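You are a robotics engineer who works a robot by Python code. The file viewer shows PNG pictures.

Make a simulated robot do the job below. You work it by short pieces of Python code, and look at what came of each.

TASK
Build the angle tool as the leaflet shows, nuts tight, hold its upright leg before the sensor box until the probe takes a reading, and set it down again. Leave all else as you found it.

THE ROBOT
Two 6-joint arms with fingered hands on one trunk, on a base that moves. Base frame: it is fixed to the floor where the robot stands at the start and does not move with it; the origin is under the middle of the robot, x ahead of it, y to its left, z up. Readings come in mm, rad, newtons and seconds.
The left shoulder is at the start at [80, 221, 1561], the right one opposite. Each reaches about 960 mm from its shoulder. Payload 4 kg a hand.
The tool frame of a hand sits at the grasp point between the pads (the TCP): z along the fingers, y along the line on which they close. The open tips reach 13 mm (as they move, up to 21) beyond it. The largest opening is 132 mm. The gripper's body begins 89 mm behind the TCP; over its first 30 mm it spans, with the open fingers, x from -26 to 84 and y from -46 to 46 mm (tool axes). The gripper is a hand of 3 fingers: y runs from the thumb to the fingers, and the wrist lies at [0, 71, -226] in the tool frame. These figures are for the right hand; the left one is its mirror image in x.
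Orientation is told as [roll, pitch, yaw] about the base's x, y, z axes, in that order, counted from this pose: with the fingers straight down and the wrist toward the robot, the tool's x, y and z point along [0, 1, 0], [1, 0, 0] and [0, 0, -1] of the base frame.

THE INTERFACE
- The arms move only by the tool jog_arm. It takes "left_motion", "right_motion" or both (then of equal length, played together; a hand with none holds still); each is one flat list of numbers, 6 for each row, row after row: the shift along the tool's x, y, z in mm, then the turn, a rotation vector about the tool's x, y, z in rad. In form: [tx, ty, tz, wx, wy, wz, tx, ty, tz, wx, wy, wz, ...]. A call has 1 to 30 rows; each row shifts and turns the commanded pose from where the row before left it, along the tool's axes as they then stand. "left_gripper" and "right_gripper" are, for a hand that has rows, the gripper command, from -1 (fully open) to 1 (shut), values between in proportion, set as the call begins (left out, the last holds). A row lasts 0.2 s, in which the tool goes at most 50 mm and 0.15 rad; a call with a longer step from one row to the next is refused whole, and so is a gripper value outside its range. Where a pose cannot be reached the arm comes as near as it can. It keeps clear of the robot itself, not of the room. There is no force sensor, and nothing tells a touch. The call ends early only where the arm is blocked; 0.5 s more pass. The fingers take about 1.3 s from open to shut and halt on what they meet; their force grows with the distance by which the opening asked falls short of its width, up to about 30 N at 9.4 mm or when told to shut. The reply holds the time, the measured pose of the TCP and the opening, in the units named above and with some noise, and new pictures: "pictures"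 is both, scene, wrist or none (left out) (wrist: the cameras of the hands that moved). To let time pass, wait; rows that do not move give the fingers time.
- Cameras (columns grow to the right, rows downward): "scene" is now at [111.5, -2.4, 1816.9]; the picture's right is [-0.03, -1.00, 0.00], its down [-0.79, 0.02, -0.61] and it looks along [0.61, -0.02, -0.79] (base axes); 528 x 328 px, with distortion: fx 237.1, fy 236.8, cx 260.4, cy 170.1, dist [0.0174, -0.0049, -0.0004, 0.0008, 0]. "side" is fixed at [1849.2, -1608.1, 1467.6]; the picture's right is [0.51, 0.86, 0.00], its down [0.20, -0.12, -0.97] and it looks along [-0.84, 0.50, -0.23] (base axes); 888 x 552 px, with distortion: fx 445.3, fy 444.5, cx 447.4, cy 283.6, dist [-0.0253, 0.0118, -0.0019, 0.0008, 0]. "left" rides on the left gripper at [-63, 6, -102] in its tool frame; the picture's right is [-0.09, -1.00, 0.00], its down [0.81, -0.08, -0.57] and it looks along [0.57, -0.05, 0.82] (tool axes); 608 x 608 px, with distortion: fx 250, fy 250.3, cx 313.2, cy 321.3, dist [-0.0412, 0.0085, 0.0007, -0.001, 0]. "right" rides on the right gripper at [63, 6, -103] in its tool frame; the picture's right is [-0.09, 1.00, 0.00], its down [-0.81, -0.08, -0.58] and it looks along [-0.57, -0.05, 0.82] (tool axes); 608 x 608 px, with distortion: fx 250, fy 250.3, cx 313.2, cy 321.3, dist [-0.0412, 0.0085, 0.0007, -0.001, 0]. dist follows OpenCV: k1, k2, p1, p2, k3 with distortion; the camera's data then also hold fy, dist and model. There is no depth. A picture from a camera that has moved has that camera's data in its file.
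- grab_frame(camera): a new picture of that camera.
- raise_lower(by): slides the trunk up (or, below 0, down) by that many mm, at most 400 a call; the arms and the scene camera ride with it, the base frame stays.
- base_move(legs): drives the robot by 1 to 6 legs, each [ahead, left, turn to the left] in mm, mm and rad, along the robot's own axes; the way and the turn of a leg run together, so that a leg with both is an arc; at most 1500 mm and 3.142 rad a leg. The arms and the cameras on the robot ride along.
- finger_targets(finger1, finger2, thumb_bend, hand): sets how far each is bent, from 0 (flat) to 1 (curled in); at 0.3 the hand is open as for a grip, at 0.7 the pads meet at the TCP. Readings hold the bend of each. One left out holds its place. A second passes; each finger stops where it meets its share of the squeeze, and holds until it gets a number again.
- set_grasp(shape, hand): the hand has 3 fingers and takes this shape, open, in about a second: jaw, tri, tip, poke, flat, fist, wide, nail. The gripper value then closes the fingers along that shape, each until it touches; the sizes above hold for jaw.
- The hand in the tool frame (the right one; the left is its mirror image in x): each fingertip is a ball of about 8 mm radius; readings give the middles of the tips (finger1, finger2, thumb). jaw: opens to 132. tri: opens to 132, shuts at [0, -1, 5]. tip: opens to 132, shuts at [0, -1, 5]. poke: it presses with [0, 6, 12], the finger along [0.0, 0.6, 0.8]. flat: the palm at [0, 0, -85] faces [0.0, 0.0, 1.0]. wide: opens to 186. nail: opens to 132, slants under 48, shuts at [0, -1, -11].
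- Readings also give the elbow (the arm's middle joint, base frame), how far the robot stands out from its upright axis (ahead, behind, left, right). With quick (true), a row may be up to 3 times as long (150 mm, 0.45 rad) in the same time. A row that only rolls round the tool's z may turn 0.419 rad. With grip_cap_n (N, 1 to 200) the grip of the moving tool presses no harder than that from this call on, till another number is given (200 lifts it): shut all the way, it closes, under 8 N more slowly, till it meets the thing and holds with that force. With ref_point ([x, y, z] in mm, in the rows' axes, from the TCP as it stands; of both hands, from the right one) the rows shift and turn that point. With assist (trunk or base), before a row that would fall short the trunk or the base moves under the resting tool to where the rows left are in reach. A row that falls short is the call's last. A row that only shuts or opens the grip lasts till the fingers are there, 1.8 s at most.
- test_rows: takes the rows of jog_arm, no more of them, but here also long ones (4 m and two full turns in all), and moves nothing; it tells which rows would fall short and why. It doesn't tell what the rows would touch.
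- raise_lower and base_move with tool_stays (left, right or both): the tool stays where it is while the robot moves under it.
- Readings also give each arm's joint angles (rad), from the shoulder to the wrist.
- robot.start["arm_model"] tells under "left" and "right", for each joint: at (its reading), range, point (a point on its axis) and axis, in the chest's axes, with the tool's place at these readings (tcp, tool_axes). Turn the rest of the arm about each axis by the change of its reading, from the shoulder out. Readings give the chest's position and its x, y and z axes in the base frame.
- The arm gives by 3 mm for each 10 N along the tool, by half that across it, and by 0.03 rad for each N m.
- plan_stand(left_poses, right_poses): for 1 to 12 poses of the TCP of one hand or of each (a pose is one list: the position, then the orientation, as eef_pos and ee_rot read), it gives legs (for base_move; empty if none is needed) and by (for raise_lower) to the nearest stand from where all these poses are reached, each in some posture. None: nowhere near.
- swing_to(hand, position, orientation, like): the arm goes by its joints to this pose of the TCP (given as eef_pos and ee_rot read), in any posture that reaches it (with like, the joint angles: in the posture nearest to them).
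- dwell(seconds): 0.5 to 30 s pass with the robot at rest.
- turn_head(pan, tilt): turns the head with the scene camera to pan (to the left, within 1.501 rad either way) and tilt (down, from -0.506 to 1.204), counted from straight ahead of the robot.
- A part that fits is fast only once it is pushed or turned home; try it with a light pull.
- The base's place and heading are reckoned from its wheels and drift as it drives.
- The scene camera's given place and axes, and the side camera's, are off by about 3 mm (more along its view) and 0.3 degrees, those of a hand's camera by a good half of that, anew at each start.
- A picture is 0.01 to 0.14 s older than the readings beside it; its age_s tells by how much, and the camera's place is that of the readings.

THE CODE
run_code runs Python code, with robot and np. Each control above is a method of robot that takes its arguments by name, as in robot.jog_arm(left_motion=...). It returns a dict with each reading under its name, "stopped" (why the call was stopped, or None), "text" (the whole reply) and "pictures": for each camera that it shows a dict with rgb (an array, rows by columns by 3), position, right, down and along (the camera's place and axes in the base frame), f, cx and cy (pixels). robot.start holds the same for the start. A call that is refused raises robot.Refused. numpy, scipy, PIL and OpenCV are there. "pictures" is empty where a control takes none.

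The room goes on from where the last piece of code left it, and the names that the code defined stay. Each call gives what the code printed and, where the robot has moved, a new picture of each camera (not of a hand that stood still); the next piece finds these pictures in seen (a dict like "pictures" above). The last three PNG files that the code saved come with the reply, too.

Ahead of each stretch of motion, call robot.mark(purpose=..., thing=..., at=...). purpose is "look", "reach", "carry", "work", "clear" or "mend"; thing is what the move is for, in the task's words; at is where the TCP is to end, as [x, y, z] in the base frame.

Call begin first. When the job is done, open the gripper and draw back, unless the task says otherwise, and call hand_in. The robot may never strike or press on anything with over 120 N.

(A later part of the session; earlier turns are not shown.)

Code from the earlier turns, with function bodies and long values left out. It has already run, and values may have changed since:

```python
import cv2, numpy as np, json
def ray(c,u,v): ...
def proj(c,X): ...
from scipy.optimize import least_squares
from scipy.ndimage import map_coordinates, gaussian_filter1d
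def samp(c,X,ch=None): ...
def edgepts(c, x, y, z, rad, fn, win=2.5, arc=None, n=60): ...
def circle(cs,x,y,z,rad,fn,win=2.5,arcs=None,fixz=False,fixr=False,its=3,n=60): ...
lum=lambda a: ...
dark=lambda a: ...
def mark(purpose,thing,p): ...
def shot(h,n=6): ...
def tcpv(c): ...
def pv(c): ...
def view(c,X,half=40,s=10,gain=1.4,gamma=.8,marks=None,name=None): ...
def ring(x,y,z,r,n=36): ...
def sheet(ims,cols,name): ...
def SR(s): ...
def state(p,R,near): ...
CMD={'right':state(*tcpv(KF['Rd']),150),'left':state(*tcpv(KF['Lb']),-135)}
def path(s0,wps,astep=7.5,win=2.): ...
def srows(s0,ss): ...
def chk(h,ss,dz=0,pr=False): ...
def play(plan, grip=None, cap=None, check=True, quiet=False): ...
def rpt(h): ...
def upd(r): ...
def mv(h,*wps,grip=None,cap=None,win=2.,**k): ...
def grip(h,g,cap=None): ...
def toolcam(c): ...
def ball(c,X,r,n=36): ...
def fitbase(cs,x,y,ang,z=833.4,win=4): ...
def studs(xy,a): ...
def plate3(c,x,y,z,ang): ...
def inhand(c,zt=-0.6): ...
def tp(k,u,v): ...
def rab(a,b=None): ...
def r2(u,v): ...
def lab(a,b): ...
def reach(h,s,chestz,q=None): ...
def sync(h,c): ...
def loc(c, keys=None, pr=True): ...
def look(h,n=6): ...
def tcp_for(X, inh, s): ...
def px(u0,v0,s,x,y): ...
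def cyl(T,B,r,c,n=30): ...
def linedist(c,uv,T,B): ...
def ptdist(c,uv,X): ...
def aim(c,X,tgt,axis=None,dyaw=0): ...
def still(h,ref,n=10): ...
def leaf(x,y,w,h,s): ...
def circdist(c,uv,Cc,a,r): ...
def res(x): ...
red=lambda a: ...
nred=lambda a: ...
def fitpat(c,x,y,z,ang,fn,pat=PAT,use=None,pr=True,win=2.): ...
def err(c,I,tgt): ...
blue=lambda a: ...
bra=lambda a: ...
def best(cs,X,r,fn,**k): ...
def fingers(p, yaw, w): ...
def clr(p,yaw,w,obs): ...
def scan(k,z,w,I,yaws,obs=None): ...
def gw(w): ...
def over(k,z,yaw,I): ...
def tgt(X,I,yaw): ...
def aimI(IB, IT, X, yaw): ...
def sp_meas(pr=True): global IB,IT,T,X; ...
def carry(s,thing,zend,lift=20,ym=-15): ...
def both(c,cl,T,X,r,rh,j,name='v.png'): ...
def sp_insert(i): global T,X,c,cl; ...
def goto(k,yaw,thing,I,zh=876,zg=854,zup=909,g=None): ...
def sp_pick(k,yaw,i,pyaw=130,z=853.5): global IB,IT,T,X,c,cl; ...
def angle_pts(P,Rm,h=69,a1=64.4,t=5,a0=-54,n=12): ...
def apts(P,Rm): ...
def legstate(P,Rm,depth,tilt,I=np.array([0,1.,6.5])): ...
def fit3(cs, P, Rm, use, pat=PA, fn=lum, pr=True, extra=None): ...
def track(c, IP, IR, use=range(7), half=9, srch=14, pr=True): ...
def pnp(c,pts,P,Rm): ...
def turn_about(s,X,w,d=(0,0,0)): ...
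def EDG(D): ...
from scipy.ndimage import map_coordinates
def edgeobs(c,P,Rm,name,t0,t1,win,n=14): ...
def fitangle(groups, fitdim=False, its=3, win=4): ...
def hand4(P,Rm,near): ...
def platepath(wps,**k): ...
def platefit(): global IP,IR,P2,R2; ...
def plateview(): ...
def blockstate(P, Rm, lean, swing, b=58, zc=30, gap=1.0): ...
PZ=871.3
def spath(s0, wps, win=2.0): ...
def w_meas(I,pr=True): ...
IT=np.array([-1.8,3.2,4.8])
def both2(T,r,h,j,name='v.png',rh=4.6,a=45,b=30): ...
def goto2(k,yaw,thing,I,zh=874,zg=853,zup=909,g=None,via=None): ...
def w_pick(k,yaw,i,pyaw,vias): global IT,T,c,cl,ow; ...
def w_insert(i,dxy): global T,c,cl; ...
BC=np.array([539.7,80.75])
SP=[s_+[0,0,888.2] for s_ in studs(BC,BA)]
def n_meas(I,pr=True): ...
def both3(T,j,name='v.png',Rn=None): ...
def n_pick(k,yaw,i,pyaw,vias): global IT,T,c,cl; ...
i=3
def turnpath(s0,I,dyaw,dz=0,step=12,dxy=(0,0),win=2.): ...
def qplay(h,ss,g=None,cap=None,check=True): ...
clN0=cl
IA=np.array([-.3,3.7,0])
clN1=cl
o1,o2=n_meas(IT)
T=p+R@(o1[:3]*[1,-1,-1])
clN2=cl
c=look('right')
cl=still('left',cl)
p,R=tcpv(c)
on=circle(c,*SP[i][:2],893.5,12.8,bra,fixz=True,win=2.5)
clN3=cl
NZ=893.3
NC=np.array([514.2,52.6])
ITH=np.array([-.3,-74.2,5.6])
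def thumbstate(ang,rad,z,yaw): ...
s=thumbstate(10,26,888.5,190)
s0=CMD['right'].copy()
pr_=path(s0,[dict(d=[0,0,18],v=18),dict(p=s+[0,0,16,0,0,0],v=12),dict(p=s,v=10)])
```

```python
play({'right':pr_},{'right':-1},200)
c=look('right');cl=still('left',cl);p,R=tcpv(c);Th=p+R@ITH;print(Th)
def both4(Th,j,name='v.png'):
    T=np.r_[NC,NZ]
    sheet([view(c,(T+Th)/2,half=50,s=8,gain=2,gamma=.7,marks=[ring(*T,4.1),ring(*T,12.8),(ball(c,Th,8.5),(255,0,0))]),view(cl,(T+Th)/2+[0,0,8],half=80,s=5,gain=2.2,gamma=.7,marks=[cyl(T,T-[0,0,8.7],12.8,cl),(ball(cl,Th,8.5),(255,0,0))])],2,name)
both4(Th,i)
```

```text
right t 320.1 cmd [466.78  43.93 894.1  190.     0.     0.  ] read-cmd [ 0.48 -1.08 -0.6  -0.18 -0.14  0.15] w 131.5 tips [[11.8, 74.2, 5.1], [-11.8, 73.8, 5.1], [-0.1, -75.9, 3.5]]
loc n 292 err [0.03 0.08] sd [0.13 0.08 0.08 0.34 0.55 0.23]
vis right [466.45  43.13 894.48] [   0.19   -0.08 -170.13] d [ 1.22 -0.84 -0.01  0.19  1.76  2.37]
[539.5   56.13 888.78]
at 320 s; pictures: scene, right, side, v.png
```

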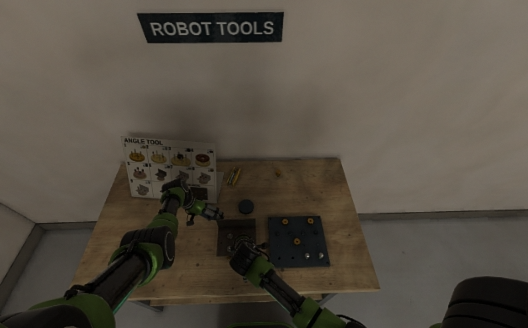

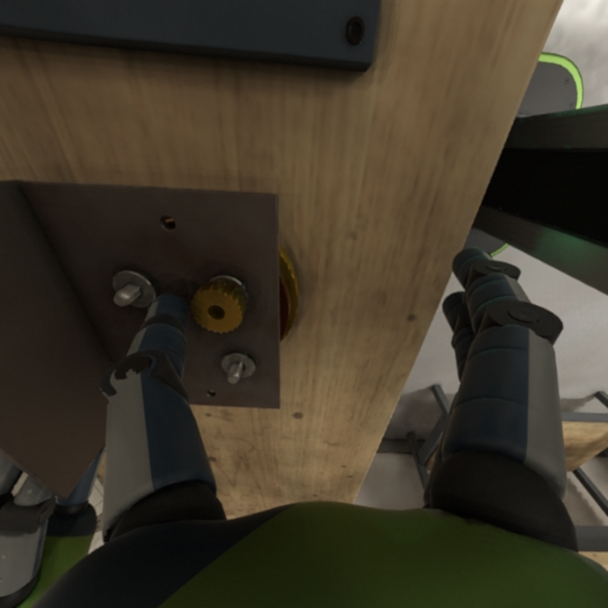

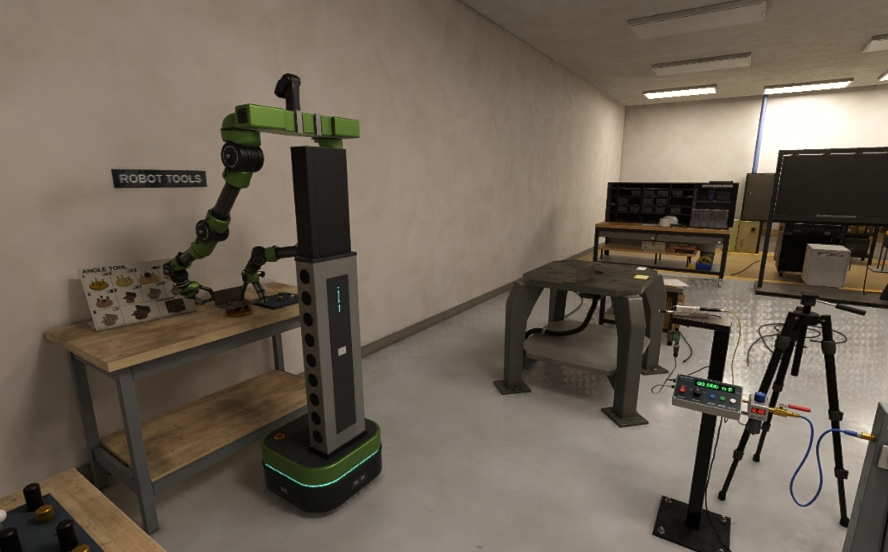

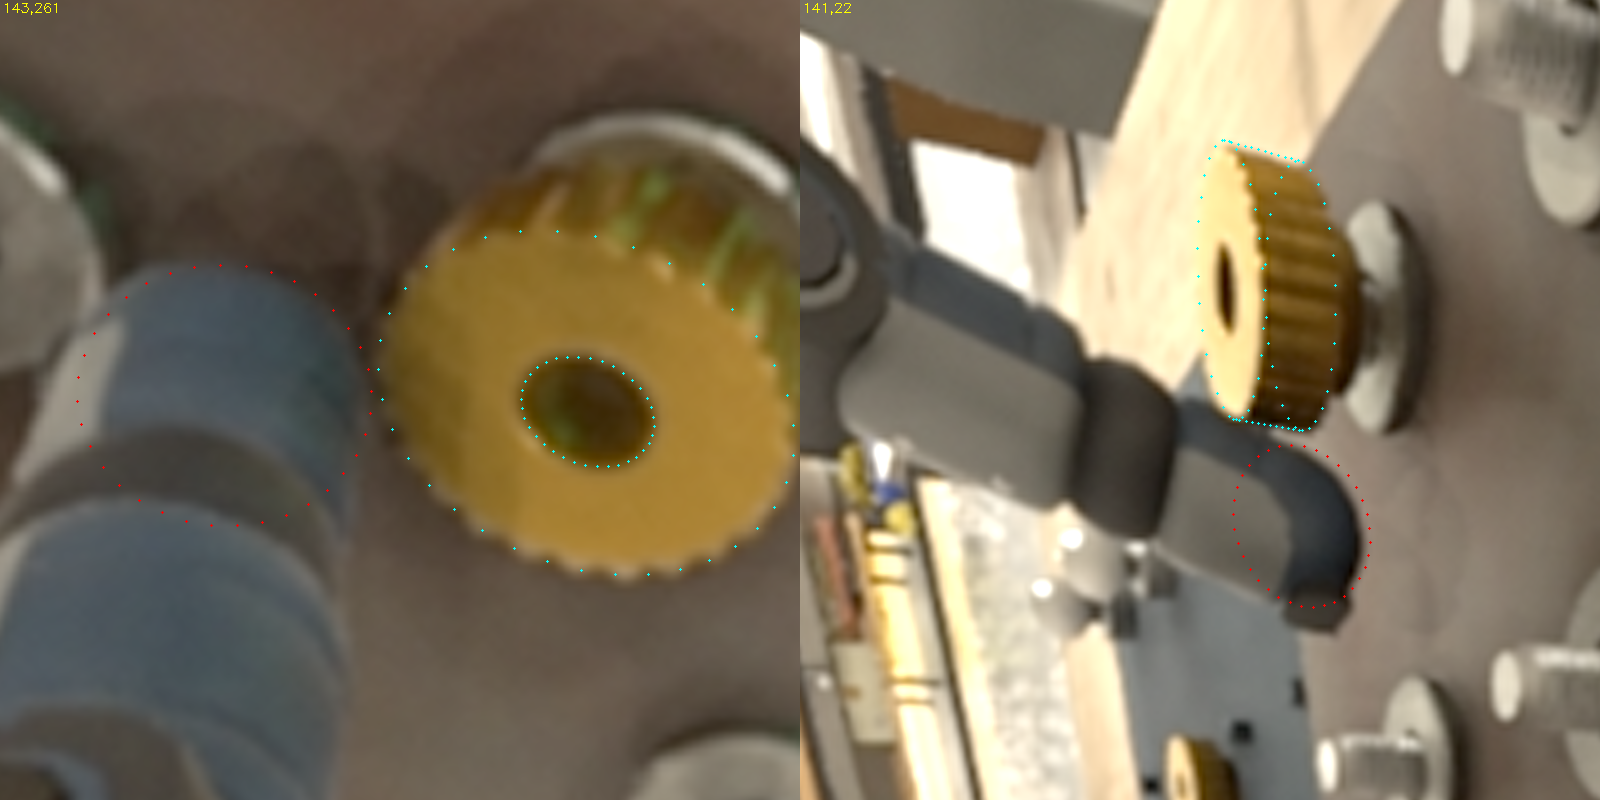

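```python
ITH=np.array([-.3,-74.2,4.8])
def orbit(a0,a1,z0,z1,yaw,rx=21.1,ry=19.7,step=20,r_end=None):
    n=int(np.ceil(abs(a1-a0)/step));out=[]
    for k_ in range(1,n+1):
        f=k_/n;a=a0+(a1-a0)*f;d=np.radians(a-(yaw-180));r=np.hypot(rx*np.cos(d),ry*np.sin(d))
        out.append(thumbstate(a,r,z0+(z1-z0)*f,yaw))
    if r_end: out.append(thumbstate(a1-10,r_end,z1,yaw))
    return out
def nutz(j,z,c_=None,pr=True):
    # height of the nut's top from the side camera, the centre being known
    c_=c_ or cl;e=edgepts(c_,*NC,z,4.2,lum,3.,None,40)
    C=c_['position'];f=lambda q:np.linalg.norm((C+(e-C)*(q[0]-C[2])/(z-C[2]))[:,:2]-NC-[q[1],0],axis=1)-4.2
    s=least_squares(f,[z,0],loss='cauchy',f_scale=.5)
    if pr: print('nut top',s.x.round(2),np.median(np.abs(s.fun)).round(2))
    return s.x[0]
print(nutz(i,893.5,clN0),nutz(i,893.5,clN1),nutz(i,893.3,clN3),nutz(i,893.3))
sync('right',c)
ss=[thumbstate(5,23,888.5,190)]+orbit(5,-350,888.5,886.7,190)
play({'right':ss})
c=look('right');cl=still('left',cl);p,R=tcpv(c);Th=p+R@ITH;print(Th,np.linalg.norm(Th[:2]-NC))
z_=nutz(i,892.5);NZ=nutz(i,z_);both4(Th,i)
```

```text
nut top [894.37   1.12] 0.25
nut top [894.29   0.09] 0.23
nut top [893.81   0.37] 0.17
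nut top [893.79   0.32] 0.18
894.373230110427 894.2932738770459 893.807440481564 893.7941394741412
right t 324.6 cmd [461.96  43.08 891.5  190.     0.     0.  ] read-cmd [ 1.35  0.89 -0.2  -0.06 -0.06 -0.01] w 131.2 tips [[11.8, 74.2, 5.1], [-11.8, 73.8, 5.1], [-0.1, -75.9, 3.5]]
loc n 301 err [0.03 0.08] sd [0.12 0.08 0.08 0.34 0.54 0.23]
vis right [462.4   43.52 892.28] [   0.15   -0.02 -170.01] d [-0.07 -0.3  -0.15 -0.   -0.18  0.39]
[535.42  56.68 887.46] 21.612162223744356
nut top [893.32   0.4 ] 0.14
nut top [893.84   0.35] 0.25
at 325 s; pictures: scene, right, side, v.png
```

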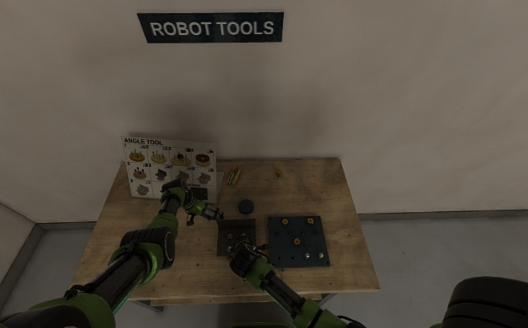

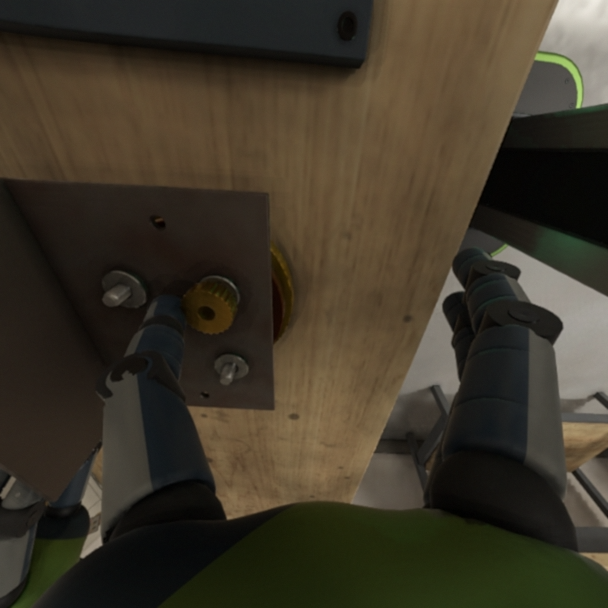

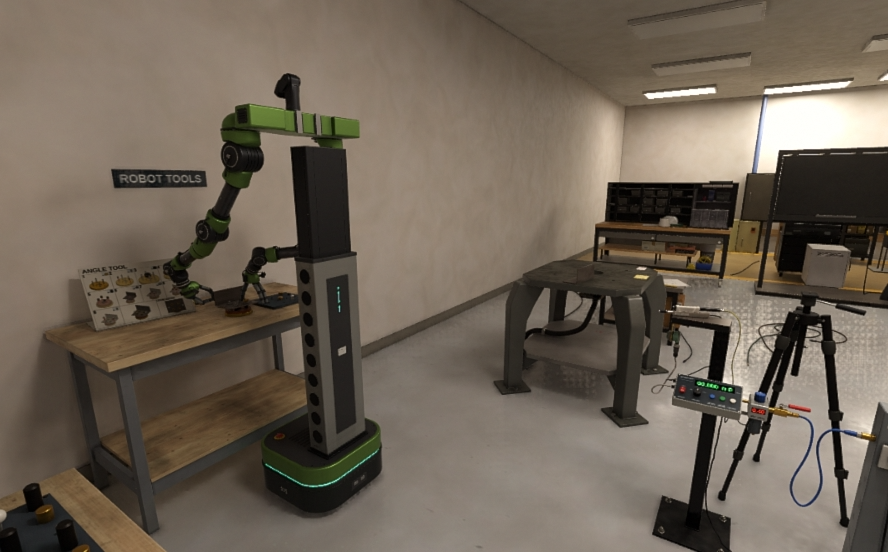

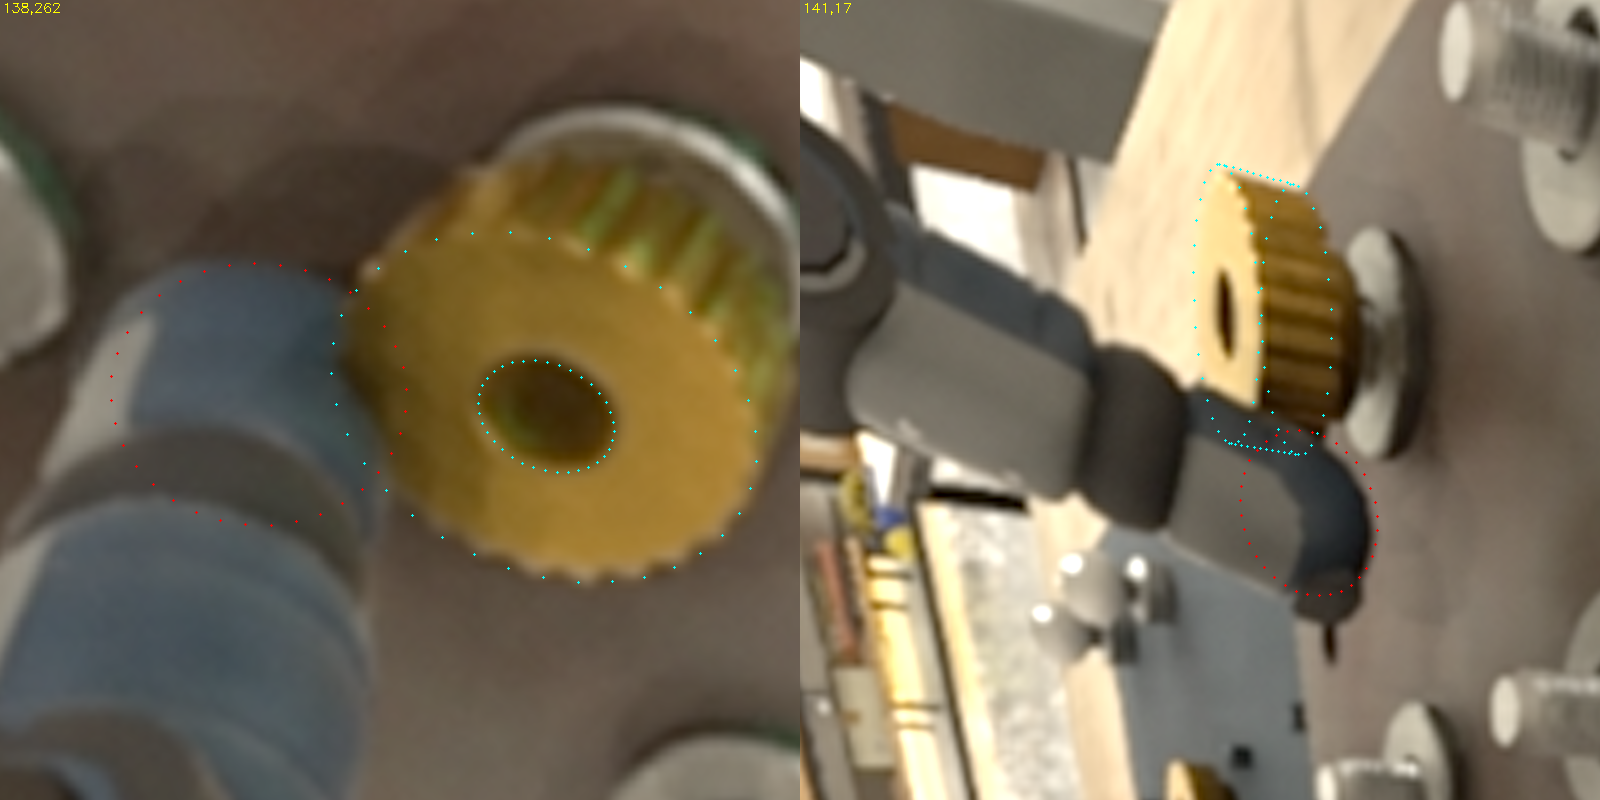

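```python
def phase(c_,C,z,N=None,r=12.55):
    th=np.radians(np.arange(0,360,1.));X_=np.c_[C[0]+r*np.cos(th),C[1]+r*np.sin(th),np.full(360,z)]
    f=samp(c_,X_);f=f[:,0]+f[:,1];f=f-gaussian_filter1d(f,8,mode='wrap');F=np.fft.fft(f)
    k_=np.argmax(np.abs(F[15:40]))+15 if N is None else N
    return k_,round(-np.degrees(np.angle(F[k_]))/k_%(360/k_),1),round(abs(F[k_])/180,1)
on=circle(c,*NC,893.8,12.6,bra,fixz=True,win=2,arcs=(60,300));print(on,phase(c,on[:2],893.8))
ss=orbit(10,-10,887,887,190,20,19)+orbit(-10,-170,887,886.3,190,19.3,18.0)
play({'right':ss})
c=look('right');cl=still('left',cl);p,R=tcpv(c);Th=p+R@ITH;print(Th,np.linalg.norm(Th[:2]-NC))
z_=nutz(i,893.3);NZ=nutz(i,z_);both4(Th,i)
on=circle(c,*NC,NZ,12.6,bra,fixz=True,win=2,arcs=(-120,120));print(on,phase(c,on[:2],NZ))
```

```text
[514.11  51.7  893.8   12.87   0.11  54.  ] (np.int64(24), np.float64(0.1), np.float32(6.2))
right t 327.1 cmd [422.17  36.07 891.1  190.     0.     0.  ] read-cmd [-1.05 -1.53 -1.3  -0.06  0.17  0.03] w 131.5 tips [[11.8, 74.2, 5.1], [-11.8, 73.8, 5.1], [0.4, -73.8, 5.2]]
loc n 294 err [0.03 0.09] sd [0.17 0.09 0.12 0.44 0.84 0.28]
vis right [421.61  34.7  889.85] [  -0.18    0.09 -170.06] d [ 0.38 -0.32 -0.26 -0.18  0.78  1.91]
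[494.65  47.82 885.16] 20.128879324045556
nut top [893.26   0.65] 0.17
nut top [893.26   0.66] 0.17
[513.87  52.2  893.26  12.64   0.09  53.  ] (np.int64(24), np.float64(0.8), np.float32(12.0))
at 327 s; pictures: scene, right, side, v.png
```

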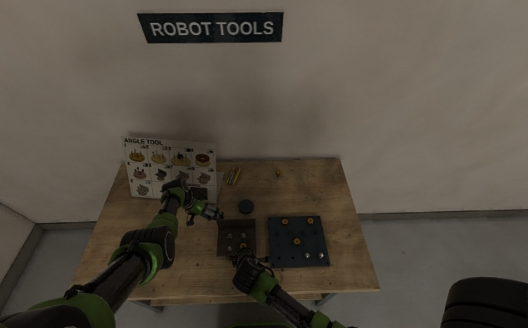

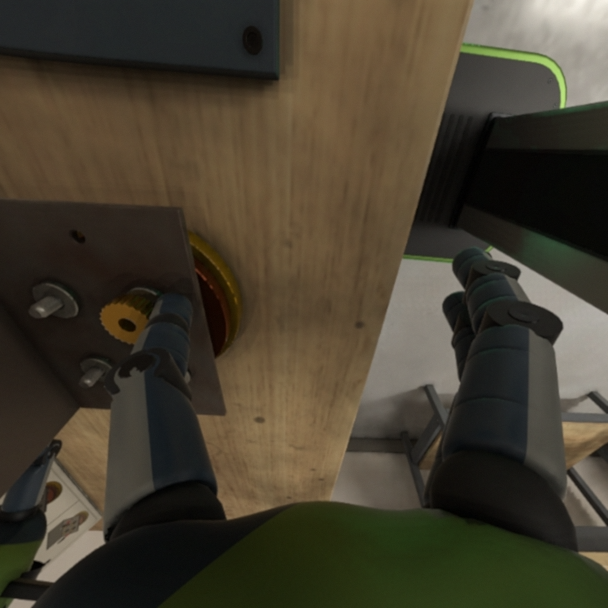

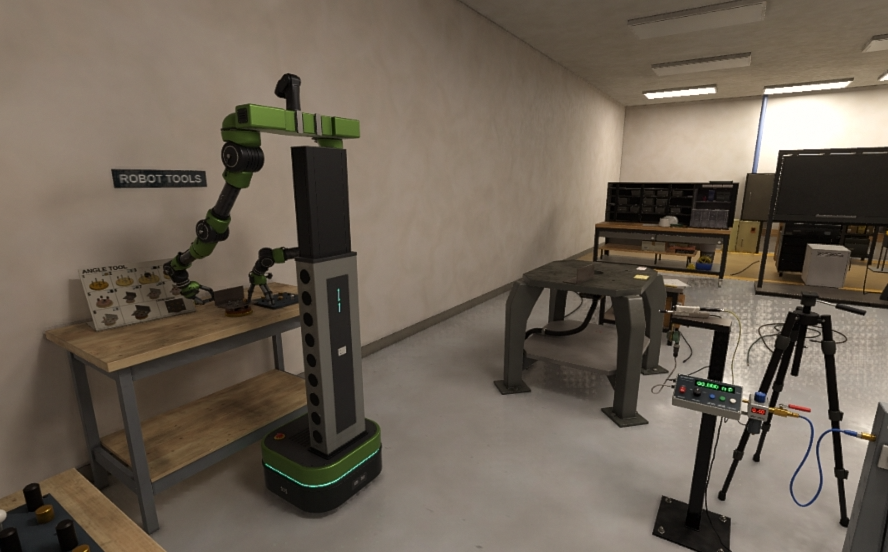

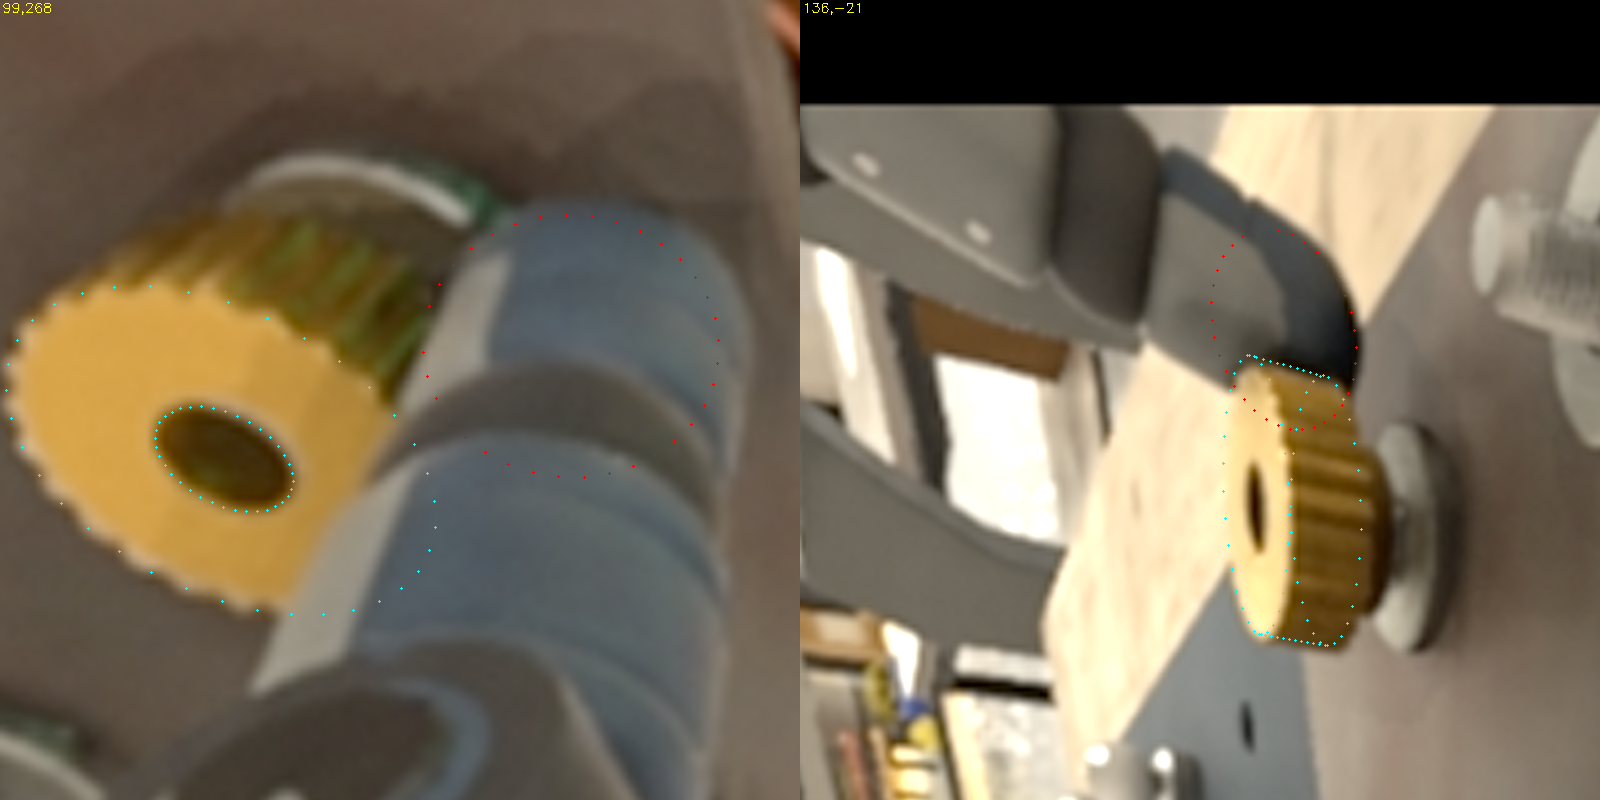

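```python
def holez(c_,C,z,pr=True):
    u=proj(c_,np.r_[C,z]);im=c_['f32'][...,:2].mean(-1)
    for it in range(6):
        gx,gy=np.meshgrid(np.linspace(-3.6,3.6,37),np.linspace(-11,11,45));a=proj(c_,np.r_[C,z]+[1,0,0])-proj(c_,np.r_[C,z]);a/=np.linalg.norm(a);n_=np.array([a[1],-a[0]]);sc=np.linalg.norm(proj(c_,np.r_[C,z]+[1,0,0])-proj(c_,np.r_[C,z]))/2.15
        U=u+sc*(gx[...,None]*n_+gy[...,None]*a);f=map_coordinates(im,[U[...,1],U[...,0]],order=3);lo,hi=f.min(),np.percentile(f,70);w=np.clip(lo+.6*(hi-lo)-f,0,None);u=(U*w[...,None]).sum((0,1))/w.sum()
    o_,d_=ray(c_,*u);X_=o_+d_*(C[1]-o_[1])/d_[1]
    if pr: print('hole px',u.round(2),'x,z',X_[[0,2]].round(2))
    return X_
for c_ in (clN0,clN1,clN3,cl): holez(c_,NC,893.7)
sheet([view(c_,SP[i]+[0,0,-4],half=36,s=11,gain=2.4,gamma=.65) for c_ in (clN3,cl)],2,'b.png')
```

```text
hole px [224.27  79.22] x,z [514.57 894.65]
hole px [227.02  93.06] x,z [521.31 894.03]
hole px [225.7   79.27] x,z [514.44 893.76]
hole px [226.7   79.97] x,z [514.68 893.2 ]
at 327 s; pictures: b.png
```

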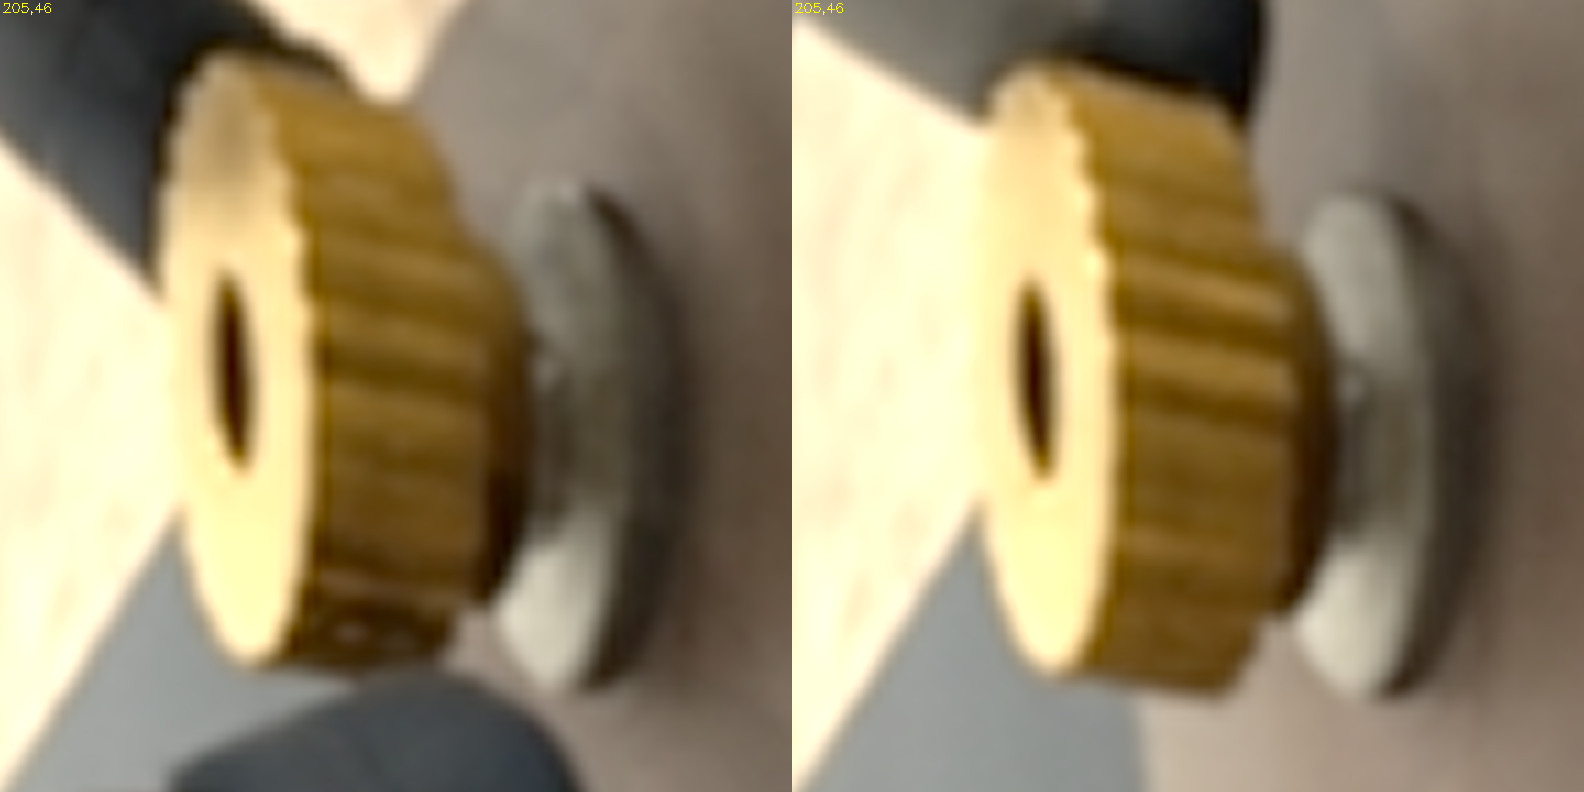

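```python
def tshift(a,b,u,hx=8,hy=8,sr=4,S=8):
    def pt(im,hx,hy):
        M_=np.array([[S,0,(hx-u[0])*S],[0,S,(hy-u[1])*S]],float);return cv2.warpAffine(np.log(im['f32'].mean(-1)+15),M_,(2*hx*S+1,2*hy*S+1),flags=cv2.INTER_CUBIC)
    r=cv2.matchTemplate(pt(b,hx+sr,hy+sr),pt(a,hx,hy),cv2.TM_CCOEFF_NORMED);iy,ix=np.unravel_index(r.argmax(),r.shape);return np.array([ix/S-sr,iy/S-sr,round(r.max(),2)])
for c_ in (clN0,clN1,clN2,cl):
    print([tuple(tshift(clN3,c_,u,*h_).tolist()) for u,h_ in (((225.7,79.3),(4,11)),((259,104),(7,7)),(proj(clN3,SP[2]),(8,12)),(proj(clN3,SP[0]),(7,10)),(proj(clN3,SP[1]),(6,9)),(proj(clN3,np.r_[BC[0]-.8,BC[1]+64,PZ]),(9,14)),((420,60),(20,20)),((500,200),(30,30)))])
```

```text
[(-1.25, 0.625, 0.9200000166893005), (0.5, 1.0, 1.0), (0.0, 1.875, 0.800000011920929), (0.375, 1.125, 0.9399999976158142), (0.5, 1.125, 0.9399999976158142), (0.75, 1.25, 1.0), (0.25, 1.25, 1.0), (0.375, 1.125, 0.9900000095367432)]
[(-1.125, -1.375, 0.8299999833106995), (-4.0, -4.0, 0.8399999737739563), (-4.0, 4.0, 0.699999988079071), (0.125, 0.0, 0.8299999833106995), (-0.375, -0.125, 0.9700000286102295), (-0.5, -0.125, 0.9900000095367432), (-0.375, 0.125, 1.0), (0.125, -0.125, 0.9900000095367432)]
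[(0.875, -0.25, 0.46000000834465027), (0.625, -0.375, 0.949999988079071), (-4.0, 4.0, 0.7799999713897705), (0.375, 0.5, 0.9100000262260437), (0.375, 0.25, 0.9900000095367432), (1.0, 0.0, 0.9900000095367432), (0.875, 0.625, 1.0), (0.875, 0.375, 0.9900000095367432)]
[(1.0, 0.75, 1.0), (0.75, 0.75, 0.9900000095367432), (-3.75, 4.0, 0.75), (0.625, 1.125, 0.9300000071525574), (0.625, 0.875, 0.9200000166893005), (1.125, 1.25, 0.9900000095367432), (0.75, 0.125, 0.9900000095367432), (0.875, 1.0, 0.9900000095367432)]
at 327 s; pictures: none, as the robot has not moved
```

```python
clN4=cl
ss=orbit(-170,-350,886.5,887.3,190,17.2,15.8)
play({'right':ss})
c=look('right');cl=still('left',cl);p,R=tcpv(c);Th=p+R@ITH;print(Th,np.linalg.norm(Th[:2]-NC))
def relz(a,b):
    print([tuple(tshift(a,b,u,*h_,sr=6).round(2).tolist()) for u,h_ in ((proj(a,holez(a,NC,NZ,False)),(4,11)),((259,104),(7,7)),(proj(a,SP[0]),(7,10)),(proj(a,np.r_[BC[0]-.8,BC[1]+64,PZ]),(9,14)),((500,200),(30,30)))])
relz(clN4,cl);both4(Th,i)
on=circle(c,*NC,NZ,12.6,bra,fixz=True,win=3,arcs=(60,300));print(on,phase(c,on[:2],NZ))
```

```text
right t 329.6 cmd [458.12  42.41 892.1  190.     0.     0.  ] read-cmd [ 1.56  2.63 -0.1   0.51  0.47 -0.03] w 131.5 tips [[11.8, 74.2, 5.1], [-11.8, 73.8, 5.1], [-0.5, -79.3, 2.1]]
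loc n 305 err [0.03 0.08] sd [0.12 0.08 0.08 0.34 0.54 0.23]
vis right [459.62  45.19 893.39] [  -0.32    0.22 -169.39] d [ 0.29  0.51 -0.69  1.97  0.62 -0.2 ]
[532.5   59.18 888.88] 19.451705747006287
[(-0.5, 5.38, 0.68), (-1.38, 6.0, 0.97), (-1.62, 1.75, 0.99), (-3.88, -0.38, 0.99), (-2.5, -2.0, 0.99)]
[517.46  50.04 893.26  12.77   0.11  58.  ] (np.int64(24), np.float64(10.5), np.float32(4.9))
at 330 s; pictures: scene, right, side, v.png
```

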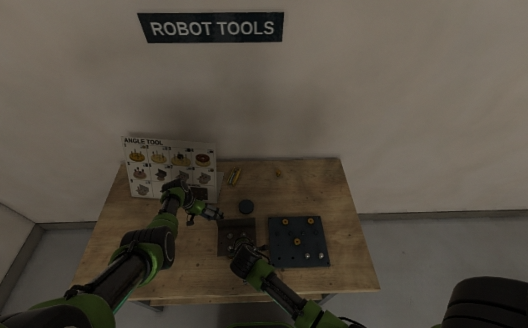

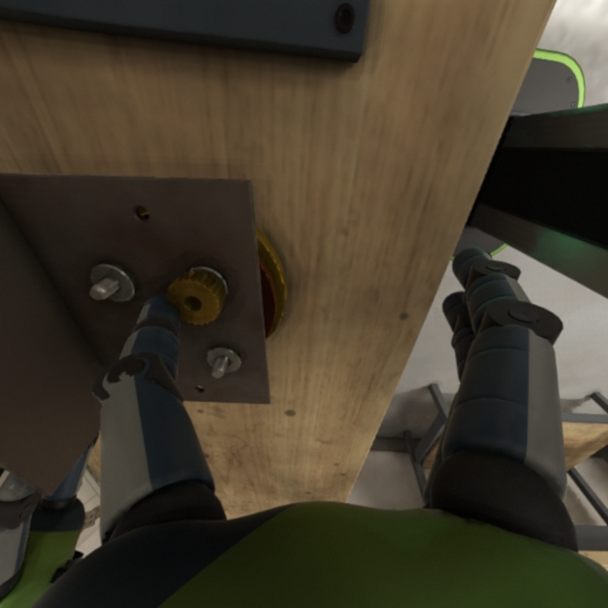

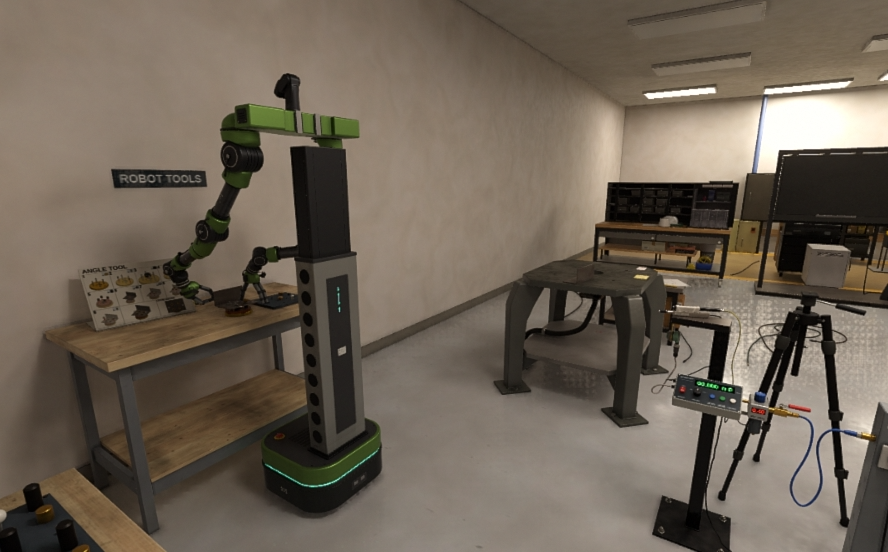

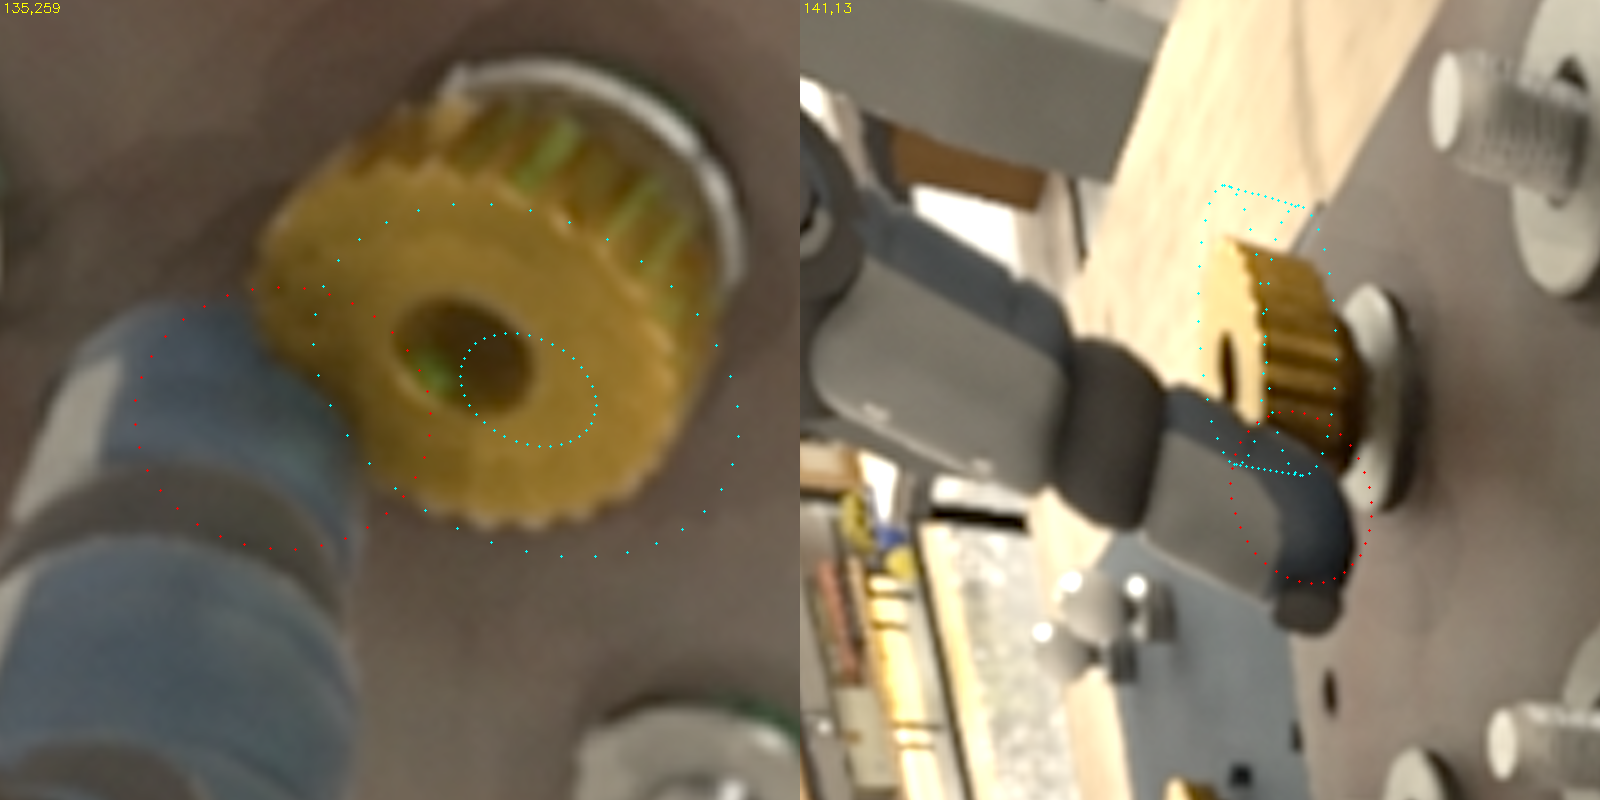

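```python
NC=on[:2].copy();NZ=892.8
mark('reach','knurled nut',[*NC,894])
p,R=tcpv(c);CMD['right'][:3]+=[0,0,0]
mv('right',dict(d=[8,2,4],v=8),dict(d=[6,1,15],v=15))
IO=np.array([-.3,3.0,0])
s=tgt([*NC,894.3],IO,202)
mv('right',dict(p=s+[0,0,17,0,0,0],v=11),dict(p=s,v=9),grip=gw(32))
c=look('right');cl=look('left')
on=circle(c,*NC,NZ,12.6,bra,fixz=True,win=3);print(on,phase(c,on[:2],NZ));NC=on[:2].copy()
WZ=875.1
for j in (1,2): print(j,circle(c,*SP[j][:2]+[2,-1],WZ,11.5,dark,fixz=True,win=4))
both3(np.r_[NC,NZ],i)
```

```text
right t 331.1 cmd [472.12  45.41 911.1  190.     0.     0.  ] read-cmd [ 0.97  0.66 -2.4  -0.01  0.27  0.11] w 131.5 tips [[11.8, 74.2, 5.1], [-11.8, 73.8, 5.1], [0.5, -72.9, 4.9]]
right t 333.3 cmd [520.35  50.89 894.3  202.     0.     0.  ] read-cmd [ 0.55 -0.13 -0.7   0.08 -0.12  0.45] w 31.1 tips [[12.1, 23.4, 5.4], [-11.7, 22.9, 4.9], [-0.3, -24.5, 3.9]]
loc n 206 err [0.04 0.16] sd [0.16 0.13 0.12 0.49 0.66 0.27]
vis right [520.59  51.52 894.51] [   0.08   -0.3  -157.95] d [ 1.    0.68  0.63 -0.09 -0.83  2.16]
loc n 176 err [0.05 0.18] sd [0.14 0.22 0.14 1.25 0.87 0.78]
vis left [634.6  149.28 895.93] [   0.04  -57.13 -103.55] d [-0.66 -0.22 -2.41  1.91  1.27 -0.73]
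[517.96  50.7  892.8   12.6    0.08  60.  ] (np.int64(24), np.float64(10.2), np.float32(12.6))
1 [569.7   53.43 875.1   11.43   0.1   60.  ]
2 [514.57 106.3  875.1   11.47   0.19  55.  ]
at 333 s; pictures: scene, right, side, v.png
```

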